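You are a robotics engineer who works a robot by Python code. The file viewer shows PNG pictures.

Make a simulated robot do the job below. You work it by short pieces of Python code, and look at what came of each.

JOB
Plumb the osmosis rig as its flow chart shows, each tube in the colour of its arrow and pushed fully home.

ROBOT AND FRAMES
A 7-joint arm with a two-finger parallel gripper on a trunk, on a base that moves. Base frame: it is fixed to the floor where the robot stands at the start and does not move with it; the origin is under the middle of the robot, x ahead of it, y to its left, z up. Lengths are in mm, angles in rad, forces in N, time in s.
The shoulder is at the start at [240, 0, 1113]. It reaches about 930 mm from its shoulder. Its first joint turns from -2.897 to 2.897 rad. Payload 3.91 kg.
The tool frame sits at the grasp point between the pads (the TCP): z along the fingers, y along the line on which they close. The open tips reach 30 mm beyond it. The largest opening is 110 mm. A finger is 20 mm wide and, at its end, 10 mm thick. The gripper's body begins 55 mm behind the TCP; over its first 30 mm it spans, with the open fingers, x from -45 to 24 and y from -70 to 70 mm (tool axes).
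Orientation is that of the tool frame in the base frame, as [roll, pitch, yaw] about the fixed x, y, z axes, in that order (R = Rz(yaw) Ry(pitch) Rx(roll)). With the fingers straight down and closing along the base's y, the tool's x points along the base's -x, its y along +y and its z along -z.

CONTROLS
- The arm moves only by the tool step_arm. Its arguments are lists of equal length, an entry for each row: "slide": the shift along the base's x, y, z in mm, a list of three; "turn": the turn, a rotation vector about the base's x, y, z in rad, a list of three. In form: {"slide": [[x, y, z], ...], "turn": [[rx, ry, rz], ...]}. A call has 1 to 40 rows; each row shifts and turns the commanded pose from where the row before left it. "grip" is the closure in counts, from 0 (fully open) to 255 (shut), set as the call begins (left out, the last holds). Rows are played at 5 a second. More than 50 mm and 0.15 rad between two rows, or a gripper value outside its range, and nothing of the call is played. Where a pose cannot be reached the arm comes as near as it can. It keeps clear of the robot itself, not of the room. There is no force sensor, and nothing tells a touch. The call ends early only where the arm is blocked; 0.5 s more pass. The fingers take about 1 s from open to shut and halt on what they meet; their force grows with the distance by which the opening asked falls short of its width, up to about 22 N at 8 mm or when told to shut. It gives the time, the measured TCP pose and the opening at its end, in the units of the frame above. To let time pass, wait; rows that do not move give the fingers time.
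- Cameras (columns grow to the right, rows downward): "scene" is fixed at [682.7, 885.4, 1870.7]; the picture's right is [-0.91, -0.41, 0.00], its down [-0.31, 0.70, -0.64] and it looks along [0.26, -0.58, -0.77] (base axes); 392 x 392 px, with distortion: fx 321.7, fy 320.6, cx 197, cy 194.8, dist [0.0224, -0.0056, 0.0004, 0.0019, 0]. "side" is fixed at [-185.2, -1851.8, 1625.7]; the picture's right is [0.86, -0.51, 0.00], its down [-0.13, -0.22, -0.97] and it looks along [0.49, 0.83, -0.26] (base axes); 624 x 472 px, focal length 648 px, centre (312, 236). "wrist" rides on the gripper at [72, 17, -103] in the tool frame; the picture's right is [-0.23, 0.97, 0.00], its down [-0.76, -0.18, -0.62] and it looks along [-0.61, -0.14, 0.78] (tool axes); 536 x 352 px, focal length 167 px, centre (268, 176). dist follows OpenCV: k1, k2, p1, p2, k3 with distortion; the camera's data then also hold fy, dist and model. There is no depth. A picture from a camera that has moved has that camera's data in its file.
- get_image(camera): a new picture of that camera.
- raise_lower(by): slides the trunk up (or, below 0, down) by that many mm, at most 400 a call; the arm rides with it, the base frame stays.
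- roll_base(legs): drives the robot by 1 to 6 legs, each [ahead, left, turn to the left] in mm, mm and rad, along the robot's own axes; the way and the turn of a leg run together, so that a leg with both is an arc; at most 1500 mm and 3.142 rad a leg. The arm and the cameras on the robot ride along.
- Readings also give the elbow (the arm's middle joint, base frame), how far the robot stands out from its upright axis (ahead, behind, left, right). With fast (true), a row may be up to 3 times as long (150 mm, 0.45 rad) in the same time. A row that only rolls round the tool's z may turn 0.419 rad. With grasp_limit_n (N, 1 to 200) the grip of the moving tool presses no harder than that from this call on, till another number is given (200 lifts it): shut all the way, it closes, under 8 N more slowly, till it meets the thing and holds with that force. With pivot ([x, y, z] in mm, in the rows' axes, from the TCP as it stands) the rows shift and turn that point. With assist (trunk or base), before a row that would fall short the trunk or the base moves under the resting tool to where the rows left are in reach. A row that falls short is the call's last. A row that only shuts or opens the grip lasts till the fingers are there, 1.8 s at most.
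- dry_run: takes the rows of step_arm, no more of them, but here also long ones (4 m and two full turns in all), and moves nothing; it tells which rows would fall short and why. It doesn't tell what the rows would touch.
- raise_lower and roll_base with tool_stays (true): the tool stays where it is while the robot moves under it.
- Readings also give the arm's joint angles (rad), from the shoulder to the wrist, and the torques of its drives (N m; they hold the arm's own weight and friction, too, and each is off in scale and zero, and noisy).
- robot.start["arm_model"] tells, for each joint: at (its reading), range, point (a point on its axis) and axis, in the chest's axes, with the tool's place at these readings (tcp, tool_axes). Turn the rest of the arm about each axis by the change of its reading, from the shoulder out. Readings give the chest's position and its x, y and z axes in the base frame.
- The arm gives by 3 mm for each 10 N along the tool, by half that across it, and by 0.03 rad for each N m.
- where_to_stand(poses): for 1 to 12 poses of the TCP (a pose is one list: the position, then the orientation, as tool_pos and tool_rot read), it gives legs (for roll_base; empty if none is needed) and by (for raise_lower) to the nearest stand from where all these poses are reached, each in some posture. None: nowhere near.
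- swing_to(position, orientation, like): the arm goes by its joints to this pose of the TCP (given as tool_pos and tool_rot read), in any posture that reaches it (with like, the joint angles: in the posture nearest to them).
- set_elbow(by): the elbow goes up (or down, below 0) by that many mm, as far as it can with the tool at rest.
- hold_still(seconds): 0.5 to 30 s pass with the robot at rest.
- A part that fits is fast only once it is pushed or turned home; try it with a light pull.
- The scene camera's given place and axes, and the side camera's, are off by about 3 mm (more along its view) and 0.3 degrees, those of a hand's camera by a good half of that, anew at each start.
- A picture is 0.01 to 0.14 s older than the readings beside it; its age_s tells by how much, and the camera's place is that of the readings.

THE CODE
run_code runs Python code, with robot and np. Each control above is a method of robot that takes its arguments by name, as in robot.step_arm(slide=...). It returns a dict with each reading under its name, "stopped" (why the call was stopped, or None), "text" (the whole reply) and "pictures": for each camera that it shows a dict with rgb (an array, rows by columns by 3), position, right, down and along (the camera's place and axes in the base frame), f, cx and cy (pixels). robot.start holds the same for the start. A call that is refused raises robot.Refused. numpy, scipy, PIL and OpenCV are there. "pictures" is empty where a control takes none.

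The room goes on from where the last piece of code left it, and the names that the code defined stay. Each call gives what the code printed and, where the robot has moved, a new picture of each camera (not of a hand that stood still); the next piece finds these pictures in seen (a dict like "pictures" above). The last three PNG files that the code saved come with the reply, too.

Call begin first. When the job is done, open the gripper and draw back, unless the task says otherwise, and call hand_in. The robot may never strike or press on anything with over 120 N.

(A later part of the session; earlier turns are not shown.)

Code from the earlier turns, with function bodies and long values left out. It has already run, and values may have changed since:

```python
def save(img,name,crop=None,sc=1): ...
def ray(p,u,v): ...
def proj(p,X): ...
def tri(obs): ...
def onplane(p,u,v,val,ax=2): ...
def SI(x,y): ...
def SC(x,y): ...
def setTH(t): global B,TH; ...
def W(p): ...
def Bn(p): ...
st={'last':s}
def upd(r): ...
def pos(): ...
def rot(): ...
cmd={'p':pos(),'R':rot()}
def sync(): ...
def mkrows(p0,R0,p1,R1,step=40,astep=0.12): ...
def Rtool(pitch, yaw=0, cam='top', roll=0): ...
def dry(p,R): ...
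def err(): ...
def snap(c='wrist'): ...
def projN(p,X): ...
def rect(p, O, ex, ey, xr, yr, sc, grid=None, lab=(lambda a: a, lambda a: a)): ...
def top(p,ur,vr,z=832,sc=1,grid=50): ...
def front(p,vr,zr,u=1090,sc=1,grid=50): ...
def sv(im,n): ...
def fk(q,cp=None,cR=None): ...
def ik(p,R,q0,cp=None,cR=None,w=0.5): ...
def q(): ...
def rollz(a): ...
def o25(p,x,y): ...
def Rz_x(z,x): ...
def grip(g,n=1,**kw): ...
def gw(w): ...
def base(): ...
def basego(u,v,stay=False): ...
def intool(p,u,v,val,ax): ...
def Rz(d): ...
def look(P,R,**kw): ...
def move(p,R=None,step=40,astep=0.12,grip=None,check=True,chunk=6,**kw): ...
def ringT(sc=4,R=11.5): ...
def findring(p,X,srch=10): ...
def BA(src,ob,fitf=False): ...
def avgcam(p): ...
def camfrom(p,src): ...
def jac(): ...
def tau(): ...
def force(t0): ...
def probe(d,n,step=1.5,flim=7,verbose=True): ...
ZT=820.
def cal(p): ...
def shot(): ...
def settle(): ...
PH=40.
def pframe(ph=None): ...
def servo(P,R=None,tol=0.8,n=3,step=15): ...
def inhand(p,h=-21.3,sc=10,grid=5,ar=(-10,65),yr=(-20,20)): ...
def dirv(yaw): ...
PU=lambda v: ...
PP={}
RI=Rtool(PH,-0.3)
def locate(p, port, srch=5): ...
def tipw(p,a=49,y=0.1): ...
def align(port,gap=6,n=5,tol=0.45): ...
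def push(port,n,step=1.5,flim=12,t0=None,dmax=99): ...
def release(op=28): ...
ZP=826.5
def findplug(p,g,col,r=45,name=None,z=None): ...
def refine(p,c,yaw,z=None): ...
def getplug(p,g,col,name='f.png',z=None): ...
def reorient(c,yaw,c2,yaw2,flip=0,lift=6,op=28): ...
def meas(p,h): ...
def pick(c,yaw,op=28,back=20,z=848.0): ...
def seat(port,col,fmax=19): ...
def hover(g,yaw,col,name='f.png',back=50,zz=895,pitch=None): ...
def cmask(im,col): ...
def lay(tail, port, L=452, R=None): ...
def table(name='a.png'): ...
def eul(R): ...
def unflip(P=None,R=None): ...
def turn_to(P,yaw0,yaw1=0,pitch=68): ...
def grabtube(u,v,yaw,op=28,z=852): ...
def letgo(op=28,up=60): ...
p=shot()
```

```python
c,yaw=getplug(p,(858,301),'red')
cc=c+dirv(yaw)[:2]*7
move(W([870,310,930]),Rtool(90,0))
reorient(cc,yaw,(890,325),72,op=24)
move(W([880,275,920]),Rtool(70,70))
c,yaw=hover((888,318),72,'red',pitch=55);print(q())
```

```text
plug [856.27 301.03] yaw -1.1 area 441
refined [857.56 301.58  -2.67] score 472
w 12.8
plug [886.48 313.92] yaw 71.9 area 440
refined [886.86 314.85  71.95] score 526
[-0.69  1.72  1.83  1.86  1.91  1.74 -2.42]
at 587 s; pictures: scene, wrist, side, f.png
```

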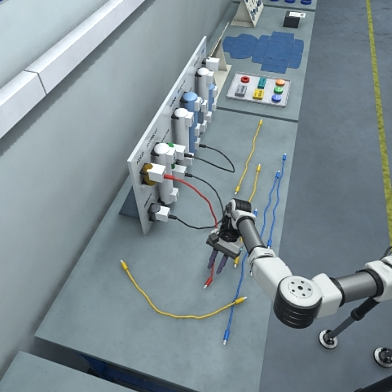

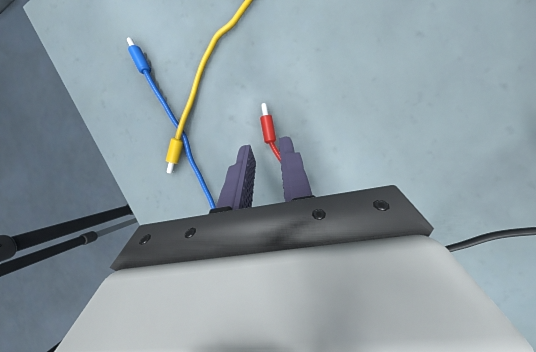

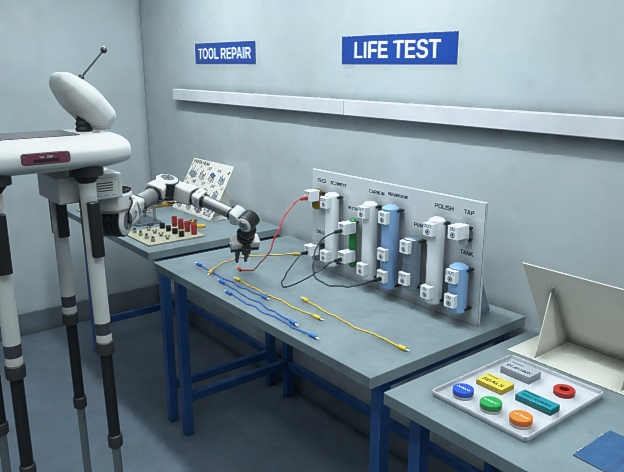

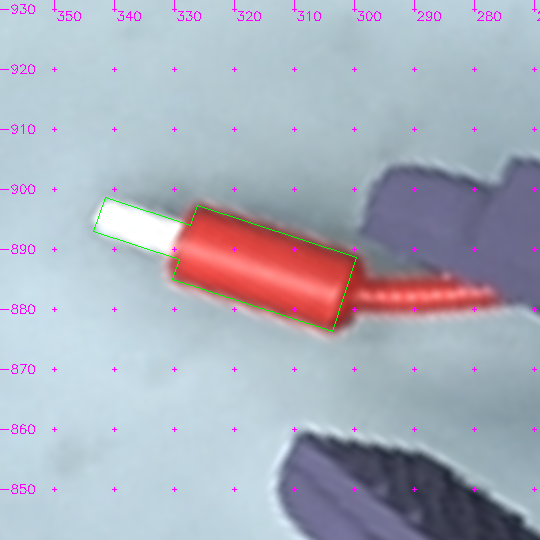

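```python
def pick(c,yaw,op=28,back=20.8,z=848.0):
    R=Rtool(PH,yaw);c=np.array(c[:2],float)
    P=np.array([c[0],c[1],z])-dirv(yaw)*back
    move(W(P+[0,0,30]),R,grip=gw(op),grasp_limit_n=200)
    move(W(P+[0,0,14]),R,step=10);p0=shot()
    c2,y2=refine(p0,c,yaw)
    if np.linalg.norm(c2-c)>5 or abs(y2-yaw)>8:
        sv(st['show'],'a.png');raise Exception('plug moved')
    P=np.array([c2[0],c2[1],z])-dirv(yaw)*back
    e=W(P+[0,0,14])-p0['tp'];move(cmd['p']+e*0.8-[0,0,10],step=5,check=False)
    p0=shot();e=W(P+[0,0,4])-p0['tp'];move(cmd['p']+e*0.6-[0,0,4],step=4,check=False)
    for k in range(2):
        p0=shot();e=W(P)-p0['tp']
        if np.linalg.norm(e[:2])<1.5 and abs(e[2])<0.9: break
        move(cmd['p']+e*0.8,check=False);p0=shot()
    m=meas(p0,ZP-p0['tp'][2])
    if not(48.3<m[0]<54 and abs(m[1])<4):
        sv(inhand(p0,ZP-p0['tp'][2]),'a.png');raise Exception('bad seat %s'%(m,))
    return closeup(p0)
def closeup(p0):
    w=grip(255,7);p1=shot();print('width',w,'z',p0['tp'][2],p1['tp'][2])
    move(cmd['p']+[0,0,40],step=12);p2=shot()
    st['h']=ZP-(p1['tp'][2]+p0['tp'][2])/2
    ms=[meas(p_,st['h']) for p_ in (p0,p1,p2)];print('h %.2f'%st['h'],ms)
    st['a']=ms[2][0]-1.2;st['y']=ms[2][1];st['m']=ms[2]
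    sv(np.hstack([inhand(p_,st['h'],sc=7) for p_ in (p0,p1,p2)]),'a.png')
    return p0,p1,p2
pk=pick(c,yaw)
```

```text
refined [887.4  315.69  71.99] score 513
width 12.4 z 847.3604308296874 847.3604018853471
h -20.86 [(51.0, 0.45, 37.8, 5.4), (51.2, 0.45, 37.8, 5.4), (51.1, 0.4, 37.9, 5.3)]
at 595 s; pictures: scene, wrist, side, a.png
```

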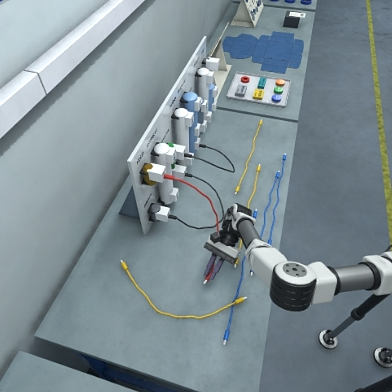

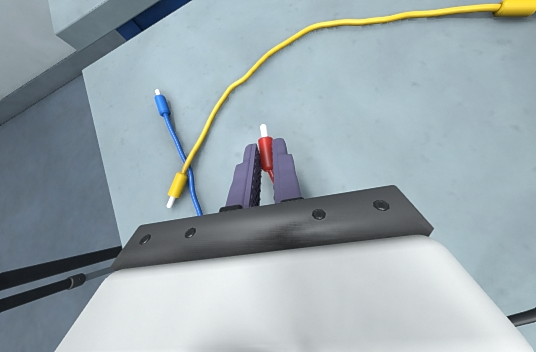

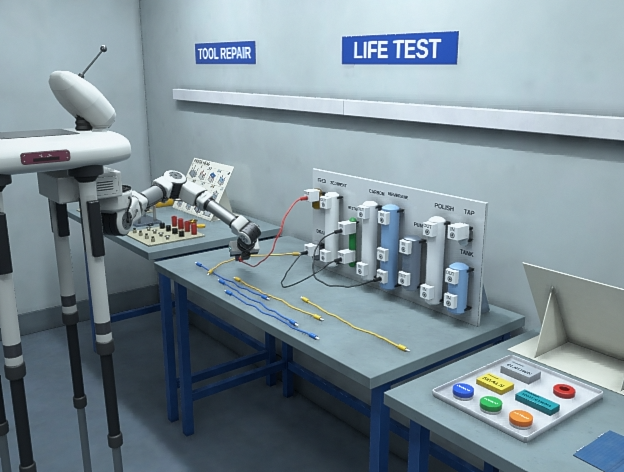

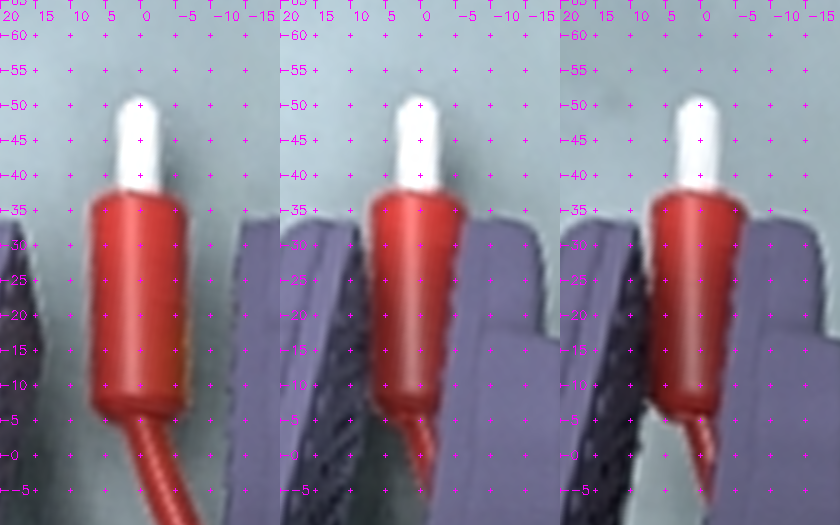

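```python
move(W([860,290,970]),Rtool(50,60),step=20)
move(W([810,220,1020]),Rtool(50,10),step=20)
move(W([810,10,1020]),Rtool(45,0),step=20);print(q())
basego(170,60,True)
move(W([920,20,960]),RI,step=20)
move(W(PP['SED_IN']+[-85,0,24]),RI,step=20);print(q())
p=shot();print(meas(p,st['h']),st['m'])
save(snap('side'),'b.png',(180,150,420,340),4)
```

```text
[-0.43  1.88  1.6   2.2   2.11  1.54 -1.82]
[-0.8   1.68  1.82  1.97  2.47  1.08 -1.51]
(51.3, 0.2, 37.6, 6.3) (51.1, 0.4, 37.9, 5.3)
at 610 s; pictures: scene, wrist, side, b.png
```

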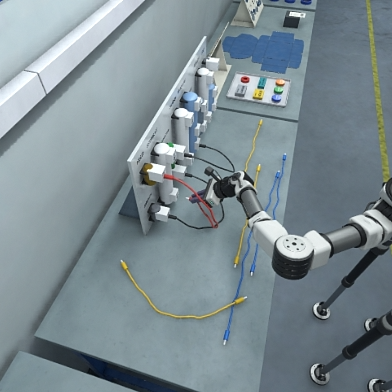

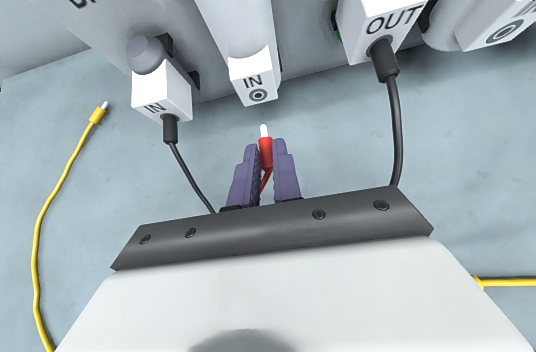

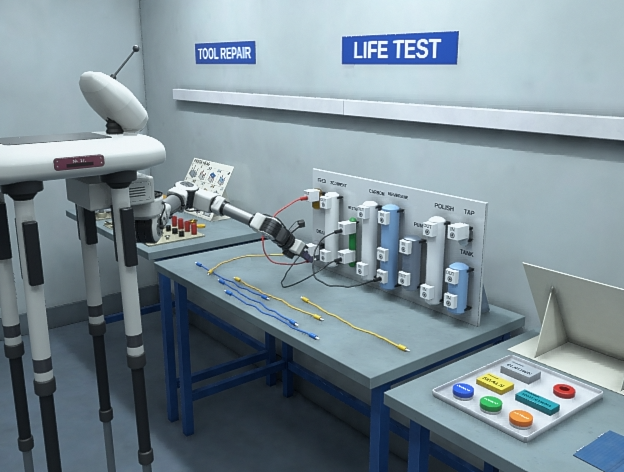

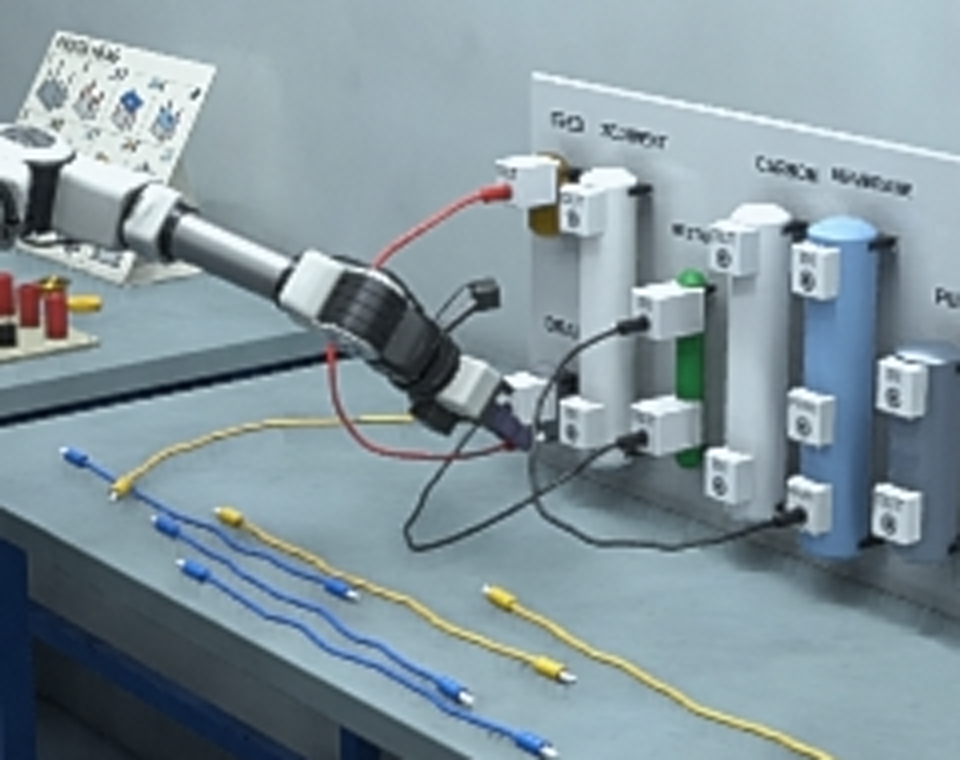

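```python
p=align('SED_IN')
if seat('SED_IN','red'):
    move(W([850,0,1100]),Rtool(55,0),step=25)
    table()
```

```text
err [-0.19  1.61  0.82] dc [0.81 0.5  0.56] [('SED_IN', 0.97)] rot [0.1  0.15 0.07]
err [ 0.53 -0.87 -0.91] dc [-0.03  0.15  0.  ] [('SED_IN', 0.96)] rot [0.17 0.15 0.16]
err [-0.06  0.41  0.62] dc [-0.36  0.03 -0.21] [('SED_IN', 0.96)] rot [0.17 0.15 0.16]
err [ 0.24 -0.56 -0.42] dc [-0.62  0.62 -0.29] [('SED_IN', 0.95)] rot [0.17 0.15 0.16]
err [ 0.25 -0.47 -0.47] dc [-0.62  0.62 -0.29] [('SED_IN', 0.96)] rot [0.17 0.15 0.16]
-4.4/1 -2.2/0 0.8/1 2.6/1 3.7/1 4.0/4 6.7/4 8.3/6 9.4/7 10.7/10 12.8/11 14.7/12 14.9/16 14.9/19
in: depth 14.9 [14.88 -0.22  0.14] [19.04 -0.4  -0.59]
15.9/4 15.1/1 15.2/-5 14.8/-6
HOME SED_IN
at 630 s; pictures: scene, wrist, side, b.png, a.png
```

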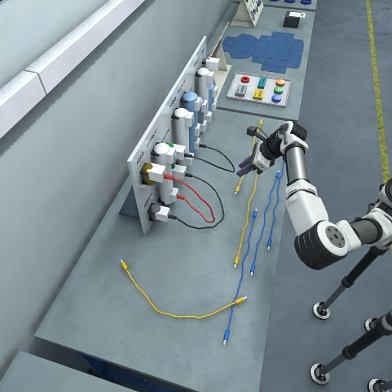

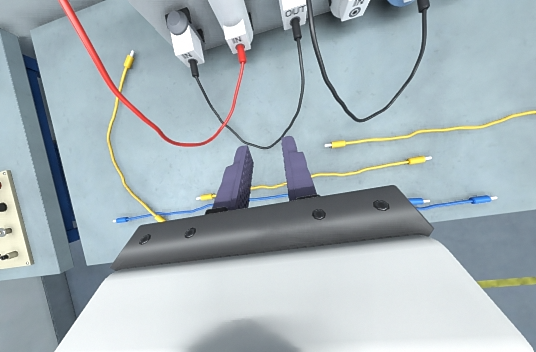

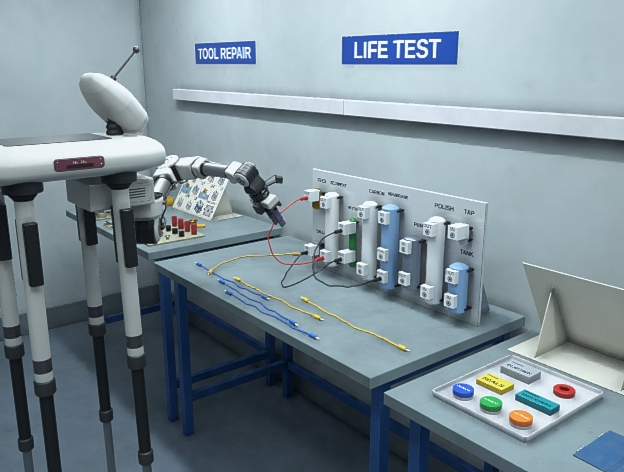

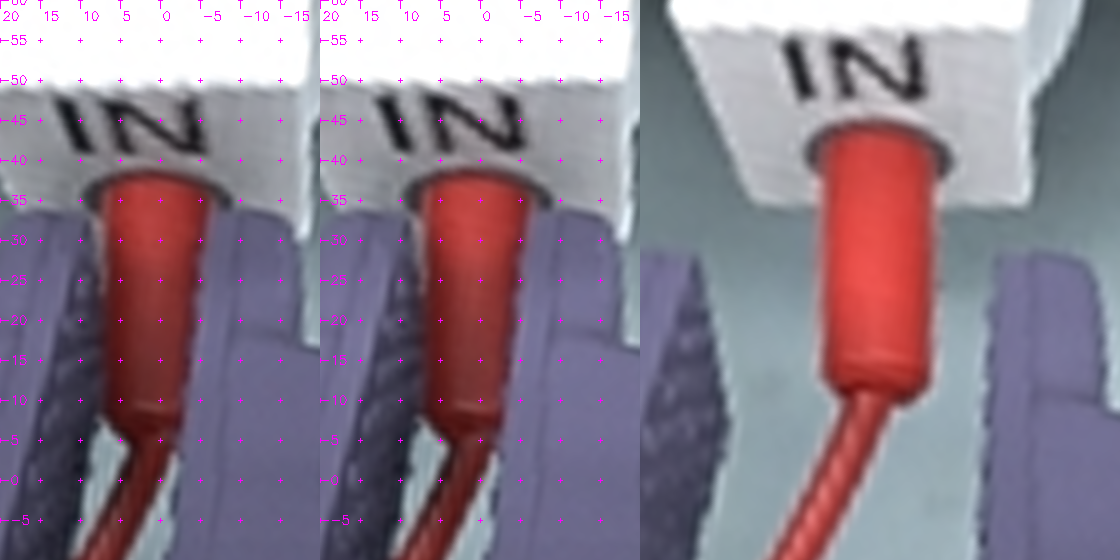

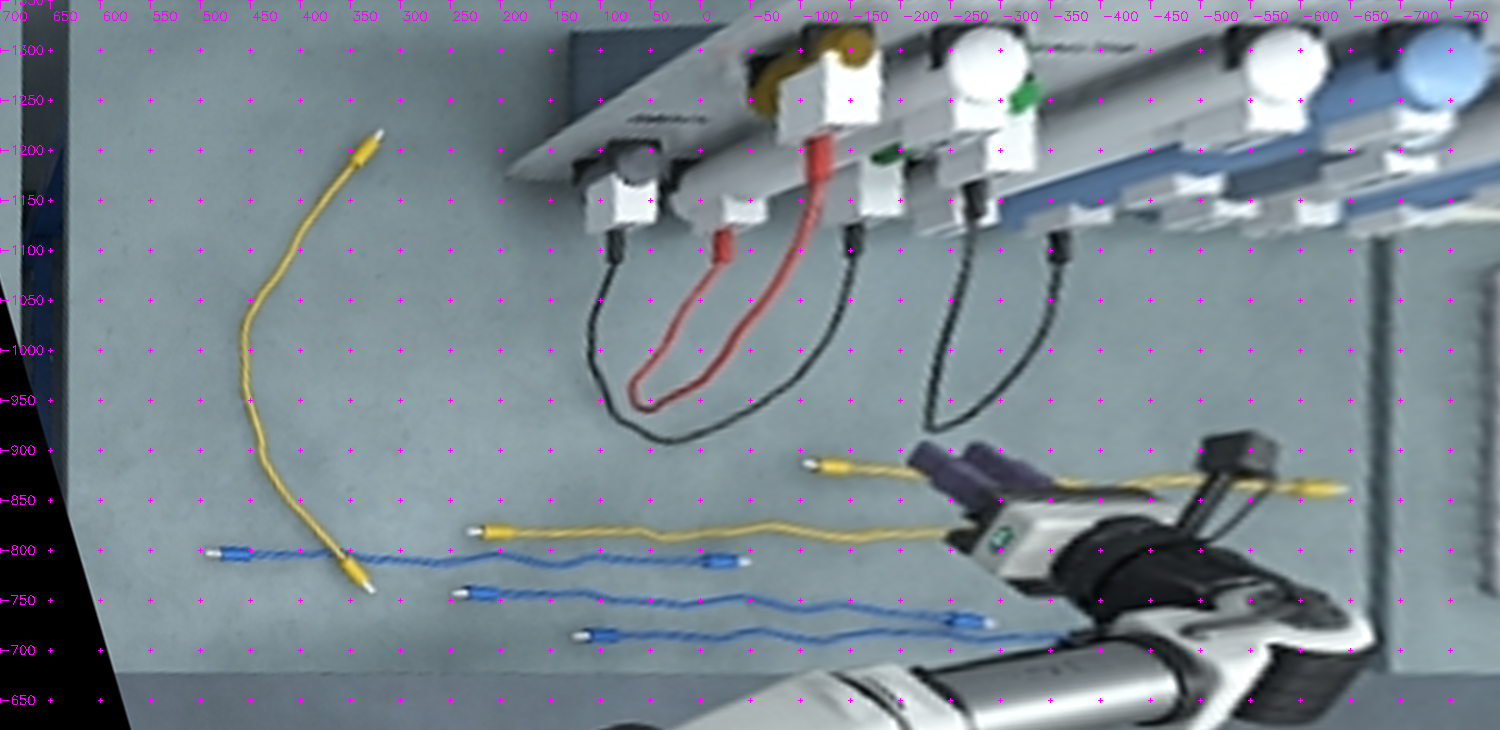

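```python
move(W([830,0,1150]),Rtool(65,0))
basego(120,-150)
move(W([810,-200,1020]),Rtool(65,-90))
c,yaw=hover((810,-281),-90,'yellow');print(q())
pk=pick(c,yaw)
```

```text
elbow raised [511.6, 225.1, 1043.1] [-1.14  1.37  1.64  1.95  1.19  1.05  0.92]
plug [ 807.79 -282.46] yaw -90.6 area 489
refined [ 807.78 -283.15  -90.27] score 440
[-1.14  1.37  1.64  1.95  1.19  1.05  0.92]
elbow raised [542.6, 217.3, 1131.0] [-1.04  1.59  1.92  1.93  0.84  0.68  1.19]
refined [ 807.06 -282.74  -90.42] score 474
width 12.7 z 848.0778467588623 847.7048995482021
h -21.39 [(52.5, 0.2, 38.9, 5.9), (51.8, 0.25, 38.6, 5.8), (51.8, 0.25, 38.7, 6.0)]
at 649 s; pictures: scene, wrist, side, f.png, a.png
```

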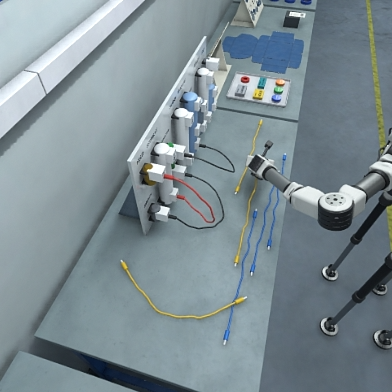

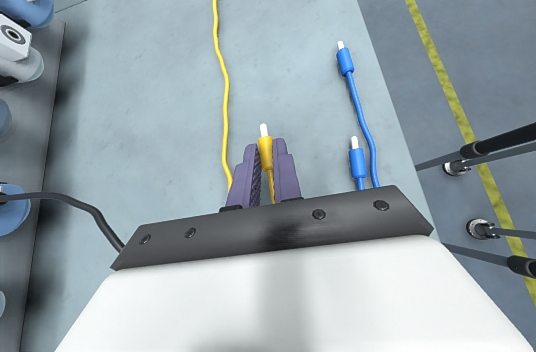

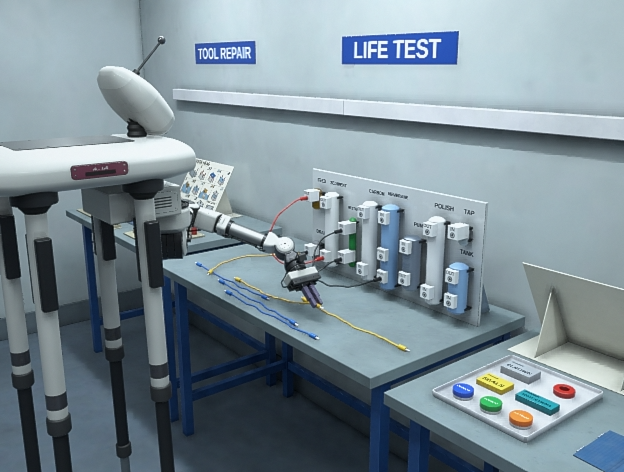

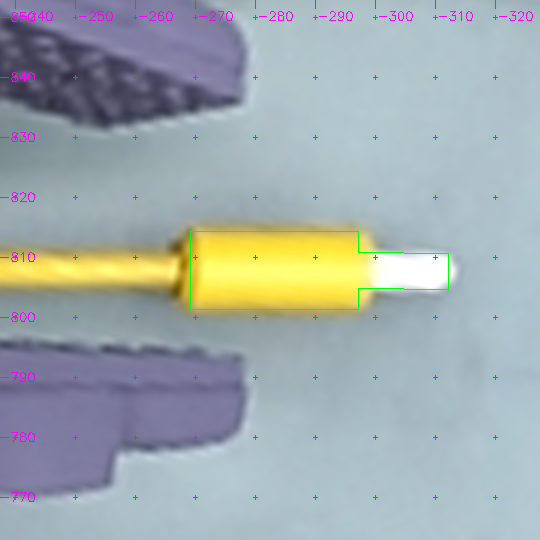

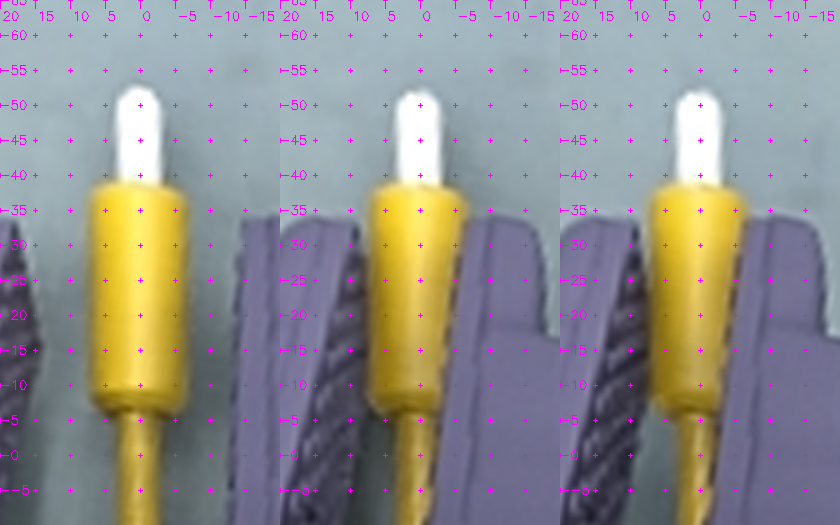

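```python
move(W([810,-250,960]),Rtool(65,-90),step=20)
move(W([830,-230,990]),Rtool(65,-45),step=20)
move(W([870,-205,1000]),Rtool(60,0),step=20)
move(W([975,-190,985]),RI,step=20)
move(W(PP['CAR_IN']+[-85,0,24]),RI,step=15);print(q())
p=shot();print(meas(p,st['h']),st['m'])
p=align('CAR_IN')
save(snap('side'),'b.png',(180,150,420,340),4)
sv(inhand(p,st['h'],ar=(-10,80),sc=7),'a.png')
```

```text
[-0.85  1.68  1.8   1.84  2.4   0.95 -1.36]
(51.8, 0.15, 38.5, 6.0) (51.8, 0.25, 38.7, 6.0)
err [-0.39  0.43 -0.21] dc [-0.13  0.39 -0.03] [('CAR_IN', 0.93)] rot [-0.02  0.44 -0.07]
at 661 s; pictures: scene, wrist, side, b.png, a.png
```

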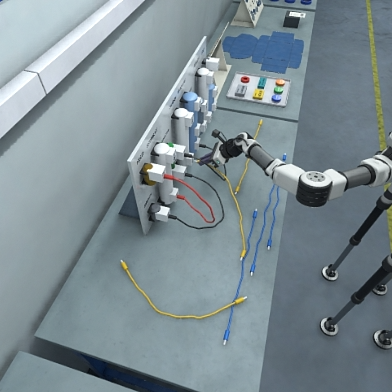

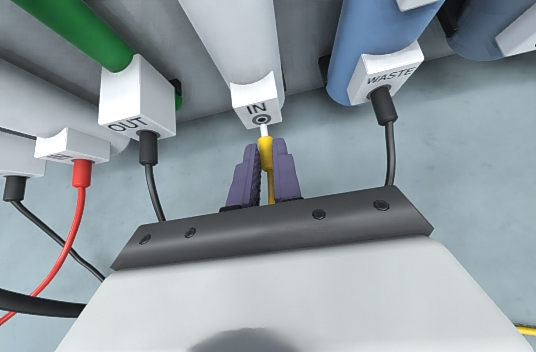

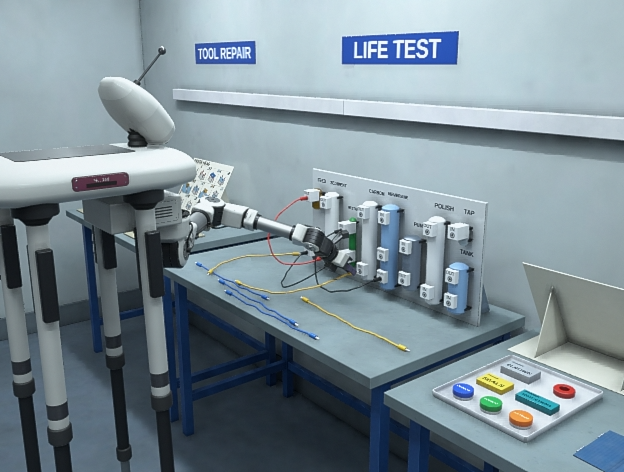

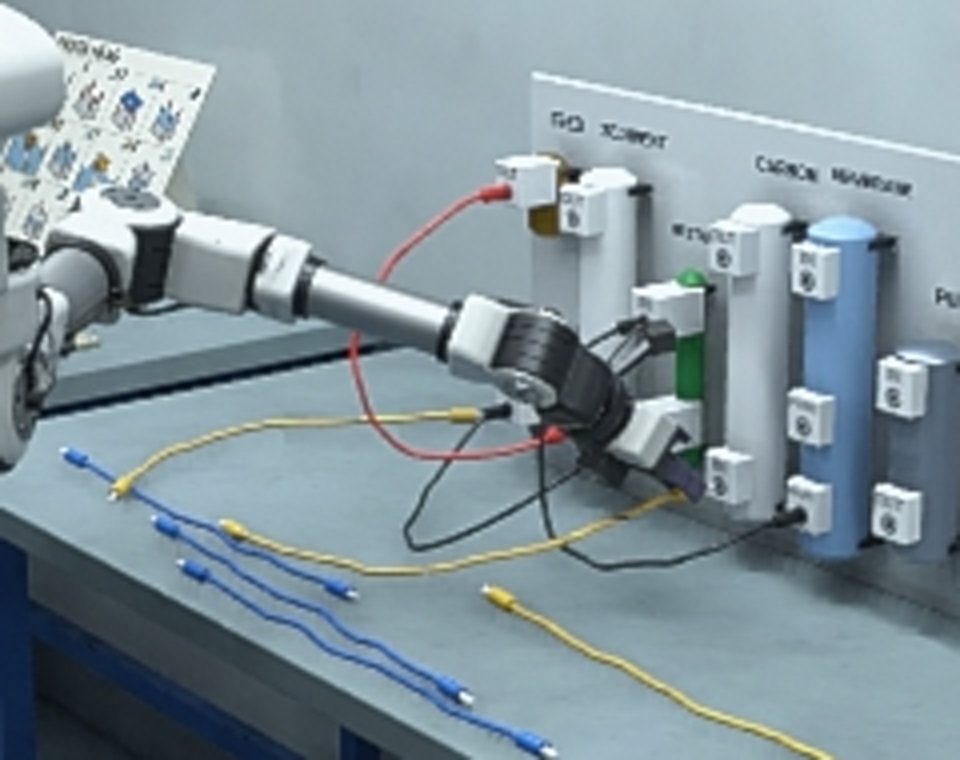

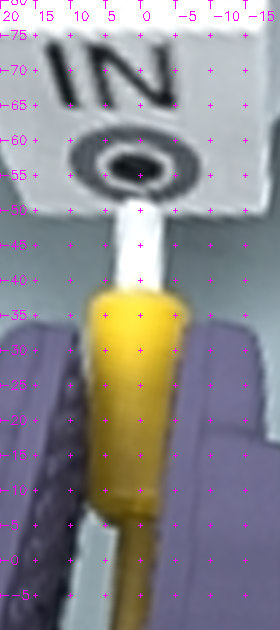

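```python
if seat('CAR_IN','yellow'):
    move(W([880,-200,1100]),Rtool(55,0),step=25)
    move(W([790,-50,1100]),Rtool(70,40),step=30)
    move(W([790,120,960]),Rtool(70,85));settle();p=shot();print(q())
    sv(top(p,(690,900),(60,300),z=ZP,sc=4,grid=20),'a.png')
```

```text
-3.7/-0 -2.2/2 -1.5/1 1.5/1 1.5/2 3.6/4 6.3/5 8.3/3 9.1/5 9.5/8 11.2/12 14.5/13 15.0/14 14.9/18 14.9/23
in: depth 14.9 [14.87 -0.2  -0.23] [22.58 -0.45  1.6 ]
14.9/10 15.5/5 14.7/3 15.3/-3 16.1/-5
HOME CAR_IN
[-1.41  1.76  1.6   1.92  1.72  1.62 -1.98]
at 682 s; pictures: scene, wrist, side, b.png, a.png
```

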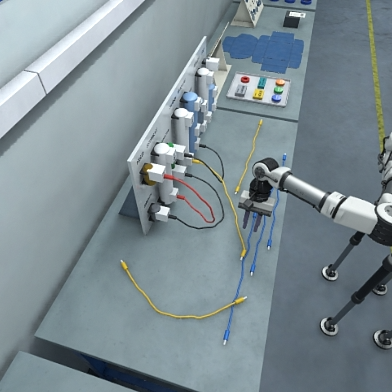

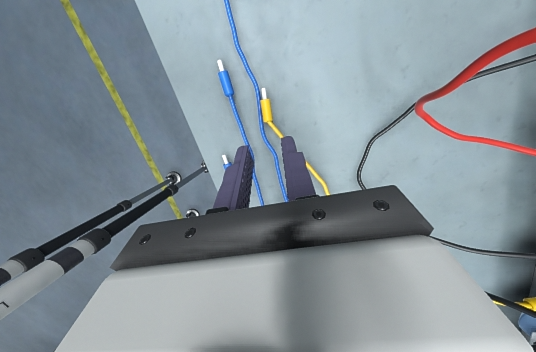

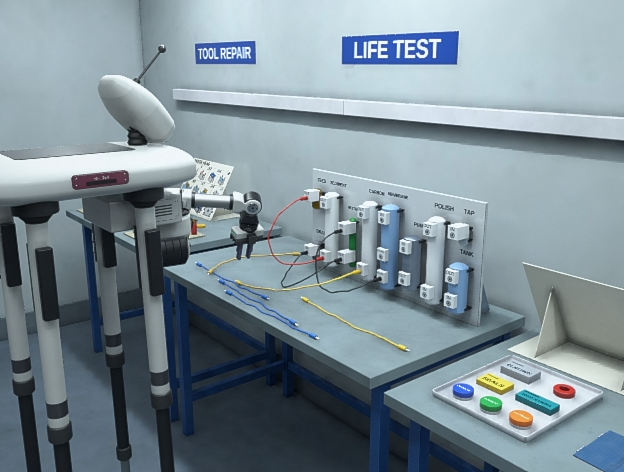

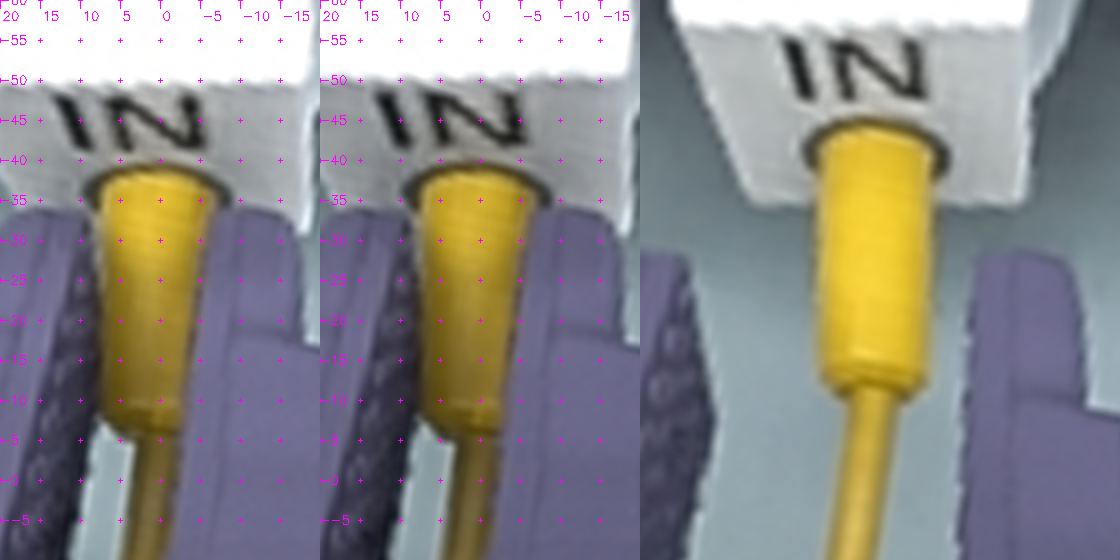

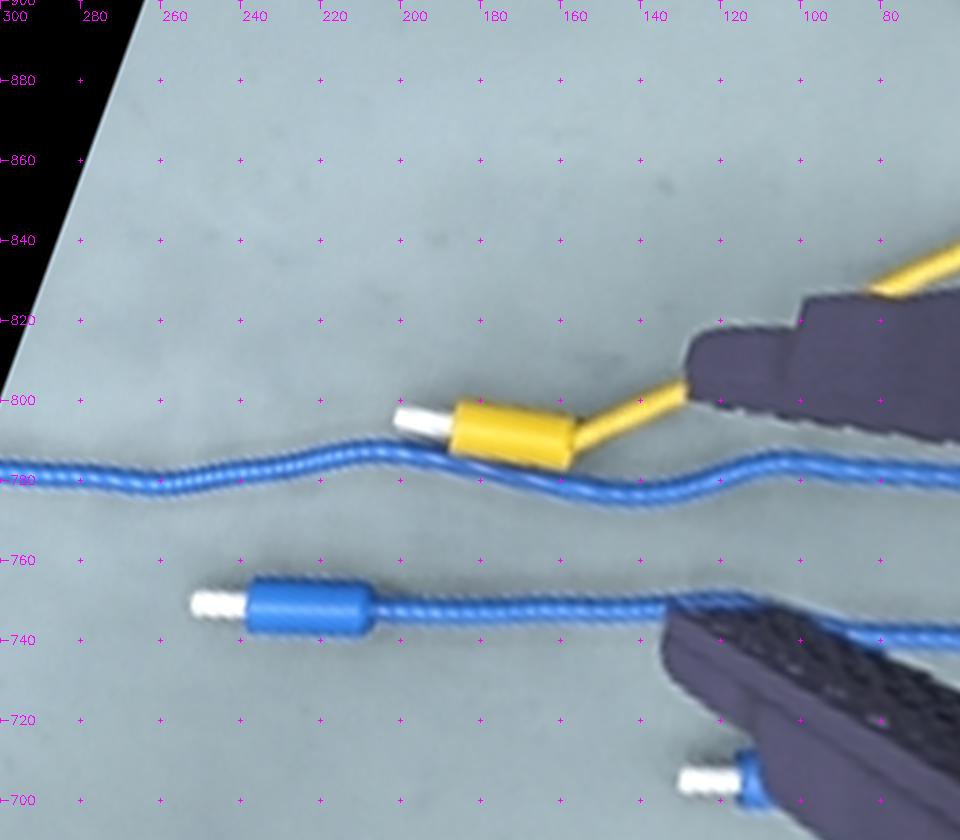

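```python
basego(120,20,True)
grabtube(812,112,116,op=20)
move(cmd['p']+[0,0,5],step=8)
move(cmd['p']+W([10,-25,0]),step=10)
move(cmd['p']+W([28,5,0]),Rtool(90,100),step=10,astep=0.05)
move(cmd['p']-[0,0,4],step=8)
letgo(22)
move(W([820,100,930]),Rtool(70,90));settle();p=shot();print(q())
c,yaw=getplug(p,(825,155),'yellow')
```

```text
w 5.6
[-1.    1.72  1.66  1.95  1.67  1.71 -2.5 ]
plug [832.71 139.67] yaw 158.2 area 459
refined [831.21 140.39 158.88] score 544
at 701 s; pictures: scene, wrist, side, f.png
```

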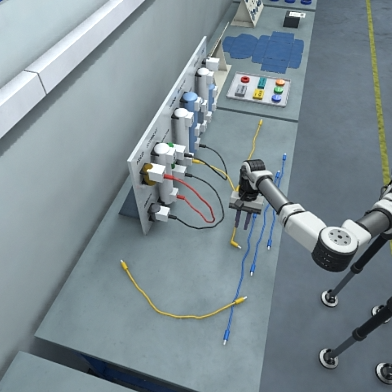

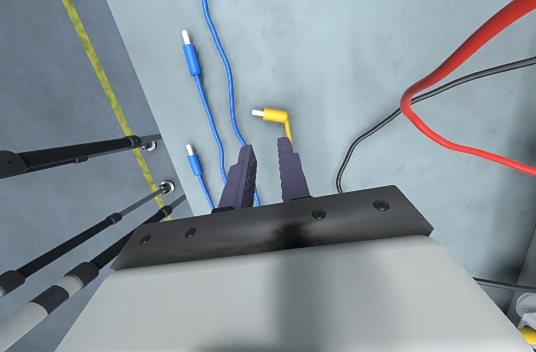

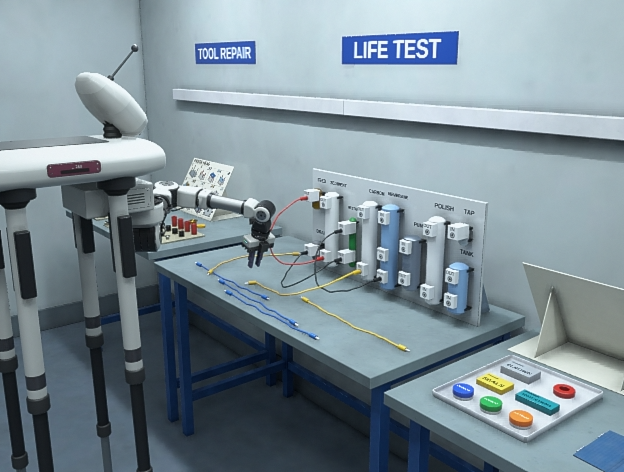

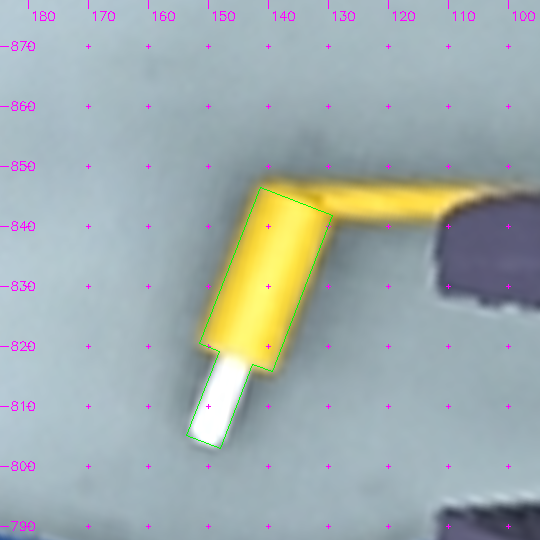

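```python
def reorient(c,yaw,c2,yaw2,flip=0,lift=5,op=24,pitch=90,fwd=5):
    a=np.radians(pitch);z=ZT+1.8+30*np.sin(a)+10*np.cos(a);off=30*np.cos(a)-6*np.cos(a)
    def pose(cc,y): 
        g=np.array([cc[0],cc[1],z])+dirv(y)*fwd
        return g-dirv(y+flip)*off,Rtool(pitch,y+flip)
    P,R=pose(c,yaw)
    move(W(P+[0,0,45]),R,grip=gw(op));servo(P,R,tol=1,step=12)
    print('w',grip(255,7,grasp_limit_n=12))
    dz=cmd['p'][2]-z
    move(cmd['p']+[0,0,lift],step=8)
    n=int(np.ceil(abs(yaw2-yaw)/45)) or 1
    for k in range(1,n+1):
        P,R=pose(np.array(c)+(np.array(c2)-c)*k/n,yaw+(yaw2-yaw)*k/n)
        move(W(P+[0,0,dz+lift]),R,step=15,astep=0.1)
    move(cmd['p']-[0,0,lift-0.5],step=8)
    grip(gw(op),4,grasp_limit_n=200);move(cmd['p']+[0,0,50],step=20)
move(W([800,120,960]),Rtool(75,35))
move(W([810,145,930]),Rtool(70,-21))
reorient(c,yaw,(828,150),92,flip=-180,pitch=70)
move(W([810,140,960]),Rtool(75,0))
move(W([820,100,930]),Rtool(70,90));settle();p=shot();print(q())
c,yaw=getplug(p,(828,150),'yellow')
```

```text
w 12.7
[-0.98  1.87  1.74  1.95  1.56  1.59 -2.5 ]
plug [826.56 149.46] yaw 92.5 area 455
refined [826.38 150.83  91.77] score 445
at 727 s; pictures: scene, wrist, side, f.png
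```

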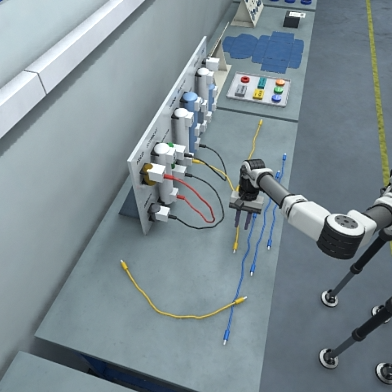

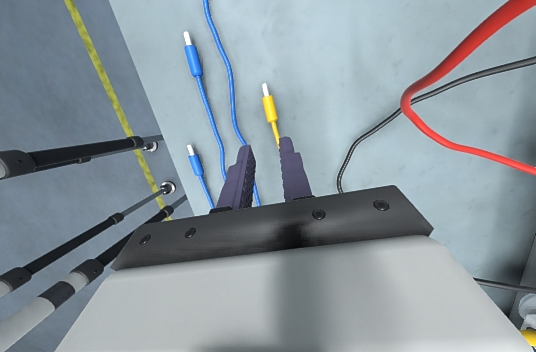

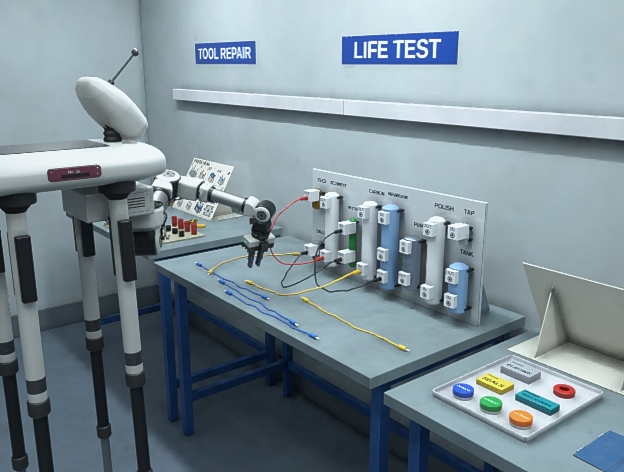

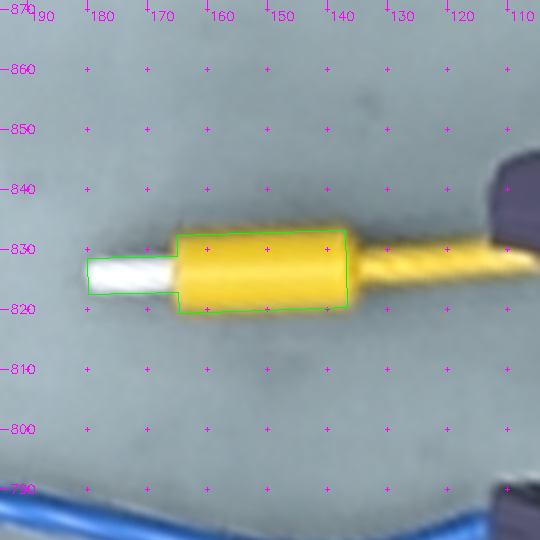

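```python
pk=pick(c,yaw)
move(W([820,60,960]),Rtool(50,80),step=20)
move(W([820,0,1060]),Rtool(50,20),step=20)
move(W([880,10,1135]),RI,step=20)
p=shot();print(meas(p,st['h']),st['m'])
move(W(PP['SED_OUT']+[-85,0,24]),RI,step=20);print(q())
p=align('SED_OUT')
seat('SED_OUT','yellow')
```

```text
refined [825.93 150.83  92.02] score 430
width 12.4 z 847.3947300884755 847.3933387187085
h -20.89 [(50.0, -0.75, 36.6, 5.6), (50.2, 0.95, 36.9, 5.8), (50.3, 0.9, 36.8, 6.1)]
(50.5, 0.65, 36.5, 6.6) (50.3, 0.9, 36.8, 6.1)
[-0.95  1.8   1.38  1.76  1.99  1.15 -0.95]
err [ 0.36  0.65 -0.78] dc [-0.38  0.03 -0.23] [('SED_OUT', 0.97)] rot [ 0.28 -0.31  0.12]
err [-0.36 -0.64  0.46] dc [0.09 0.25 0.09] [('SED_OUT', 0.97)] rot [ 0.28 -0.31  0.12]
err [-0.2  -0.22  0.77] dc [-0.04  0.04 -0.02] [('SED_OUT', 0.97)] rot [ 0.28 -0.31  0.12]
err [ 0.66  1.24 -1.45] dc [0.1  0.04 0.07] [('SED_OUT', 0.96)] rot [ 0.24 -0.36  0.07]
err [-0.18 -0.62  1.03] dc [-0.04 -0.3  -0.06] [('SED_OUT', 0.96)] rot [ 0.24 -0.36  0.07]
-2.8/0 -2.1/-1 1.0/1 2.5/-0 3.7/1 5.4/3 6.5/4 8.8/4 9.2/5 11.6/9 14.2/9 14.4/10 16.1/10 15.9/16 15.6/20
in: depth 15.8 [15.61  0.24 -0.4 ] [19.64  1.61  4.28]
16.2/12 15.7/7 16.4/2 15.6/-3 16.2/-5 16.4/-10
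HOME SED_OUT
at 760 s; pictures: scene, wrist, side, a.png, b.png
```

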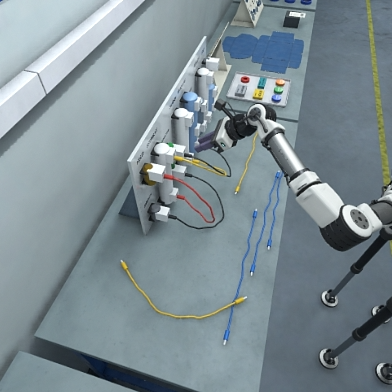

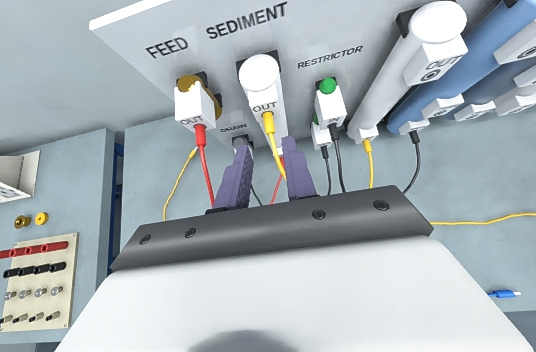

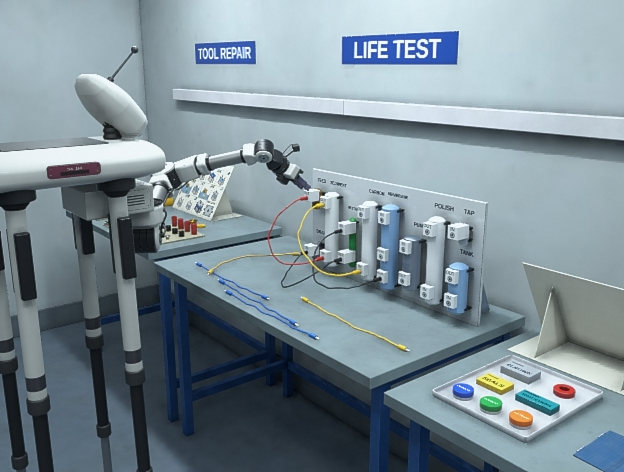

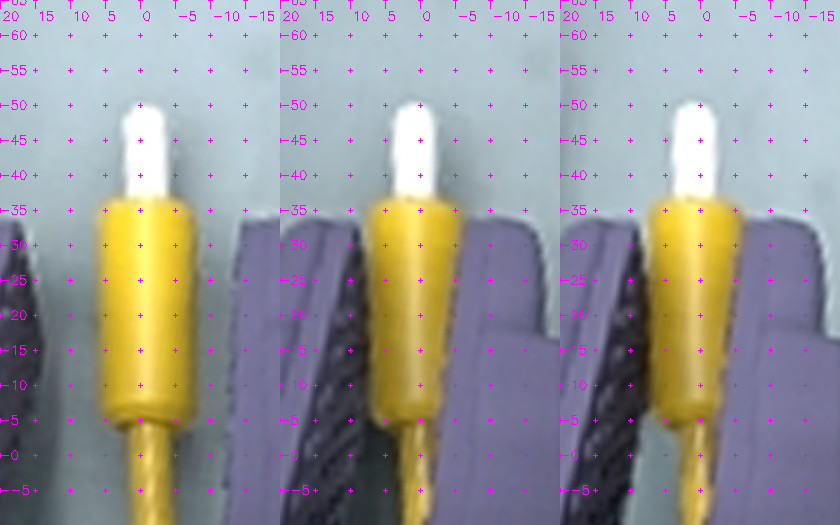

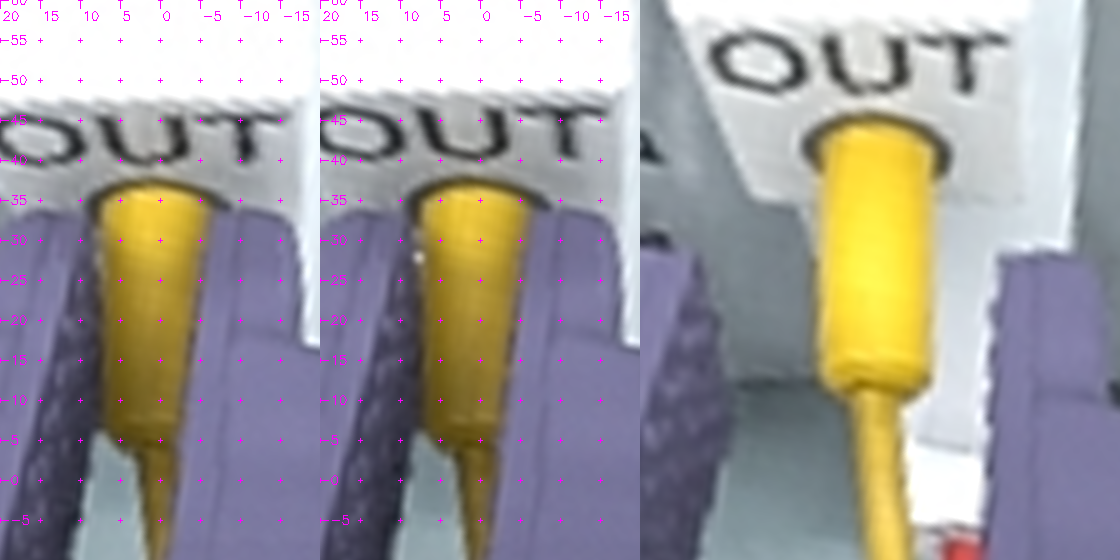

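```python
move(W([850,0,1230]),Rtool(55,0))
basego(70,-300)
move(W([740,-320,1050]),Rtool(65,-90))
c,yaw=hover((703,-388),-90,'blue');print(q())
pk=pick(c,yaw)
```

```text
elbow raised [407.4, 88.8, 1037.5] [-1.36  1.35  1.66  2.12  1.19  1.09  0.95]
plug [ 702.78 -389.4 ] yaw -90.5 area 505
refined [ 702.43 -390.24  -89.83] score 446
[-1.36  1.35  1.66  2.12  1.19  1.09  0.95]
elbow raised [451.4, 90.1, 1128.6] [-1.24  1.61  1.92  2.1   0.86  0.71  1.22]
refined [ 702.27 -389.05  -90.06] score 460
width 12.6 z 848.1083110564241 848.056424754791
h -21.58 [(50.6, 0.55, 37.1, 6.0), (50.5, 0.25, 37.0, 5.8), (50.5, 0.25, 37.0, 5.8)]
at 780 s; pictures: scene, wrist, side, f.png, a.png
```

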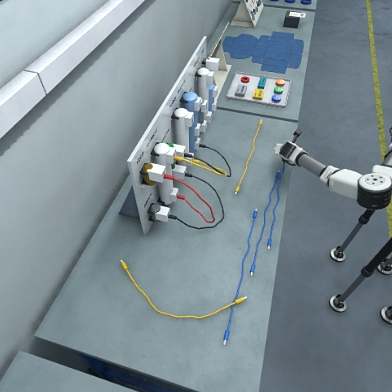

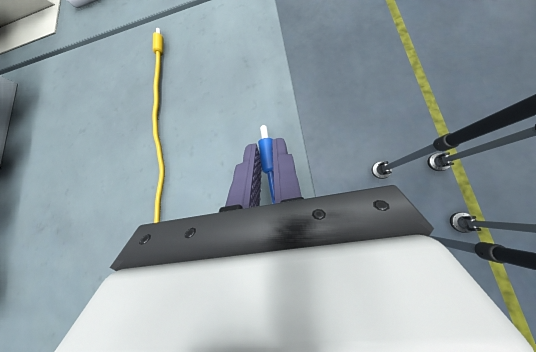

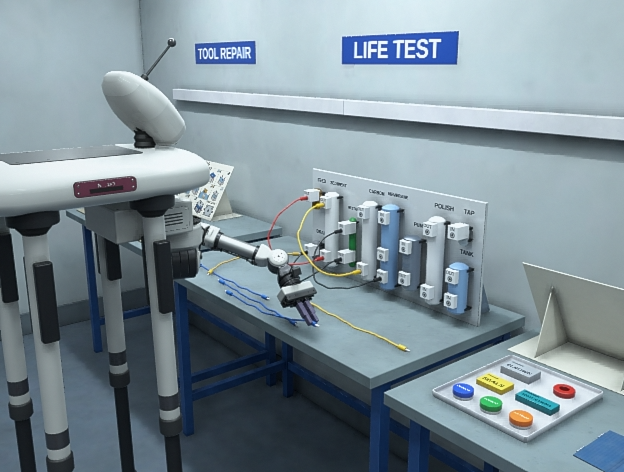

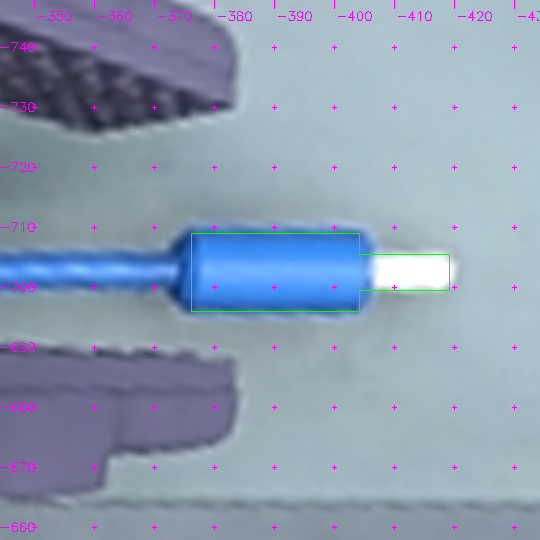

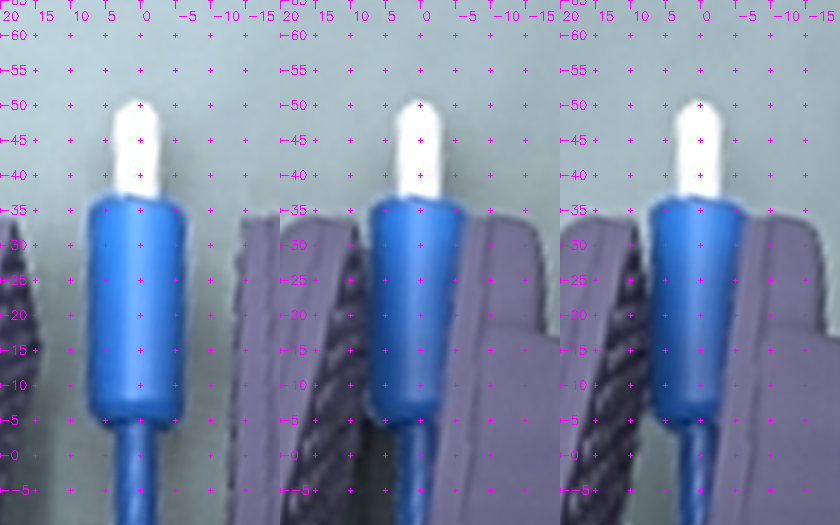

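```python
move(W([730,-480,980]),Rtool(60,-85),step=20)
move(W([800,-600,1040]),Rtool(62,-55),step=20)
move(W([930,-630,1040]),Rtool(55,0),step=20)
basego(150,-450,True)
move(W([985,-600,960]),RI,step=20)
p=shot();print(meas(p,st['h']),st['m'])
move(W(PP['TANK_IN']+[-85,0,24]),RI,step=20);print(q())
p=align('TANK_IN')
seat('TANK_IN','blue')
move(W([900,-560,1100]),Rtool(60,0))
move(W([800,-330,1020]),Rtool(75,70));settle();p=shot();print(q())
sv(top(p,(670,950),(-420,-100),z=ZP,sc=3,grid=20),'a.png')
```

```text
(50.5, 0.25, 36.9, 6.0) (50.5, 0.25, 37.0, 5.8)
[-0.62  1.72  1.83  1.9   2.44  1.14 -1.6 ]
err [-0.27  1.49 -1.25] dc [ 0.67 -0.39  0.33] [('PUMP_OUT', 0.9), ('POL_IN', 0.94), ('TANK_OUT', 0.95), ('TANK_IN', 0.94)] rot [-0.09  0.32  0.19]
err [-0.    0.45 -0.01] dc [-0.17 -0.33 -0.11] [('PUMP_OUT', 0.91), ('POL_IN', 0.94), ('TANK_OUT', 0.95), ('TANK_IN', 0.96)] rot [-0.1   0.21  0.19]
err [ 0.34 -0.57  0.05] dc [ 0.47 -0.06  0.43] [('PUMP_OUT', 0.89), ('POL_IN', 0.96), ('TANK_OUT', 0.95), ('TANK_IN', 0.97)] rot [-0.1   0.21  0.19]
err [ 0.38 -0.51  0.11] dc [ 0.45 -0.04  0.42] [('PUMP_OUT', 0.89), ('POL_IN', 0.96), ('TANK_OUT', 0.95), ('TANK_IN', 0.97)] rot [-0.1   0.21  0.19]
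err [-0.2   0.37  0.57] dc [-0.32 -0.17  0.33] [('PUMP_OUT', 0.9), ('POL_IN', 0.93), ('TANK_OUT', 0.95), ('TANK_IN', 0.96)] rot [-0.1   0.21  0.19]
-4.6/-1 -2.8/-0 -0.2/-0 0.9/1 2.6/2 5.1/3 7.7/5 8.5/3 10.5/9 9.7/10 11.3/13 14.2/11 15.6/15 15.8/20
in: depth 15.7 [15.75  0.33 -0.64] [19.67 -2.93 -0.76]
15.8/8 15.4/-1 15.3/-3 15.5/-10
HOME TANK_IN
[-1.28  1.83  1.42  2.14  1.51  1.68 -2.08]
at 818 s; pictures: scene, wrist, side, b.png, a.png
```

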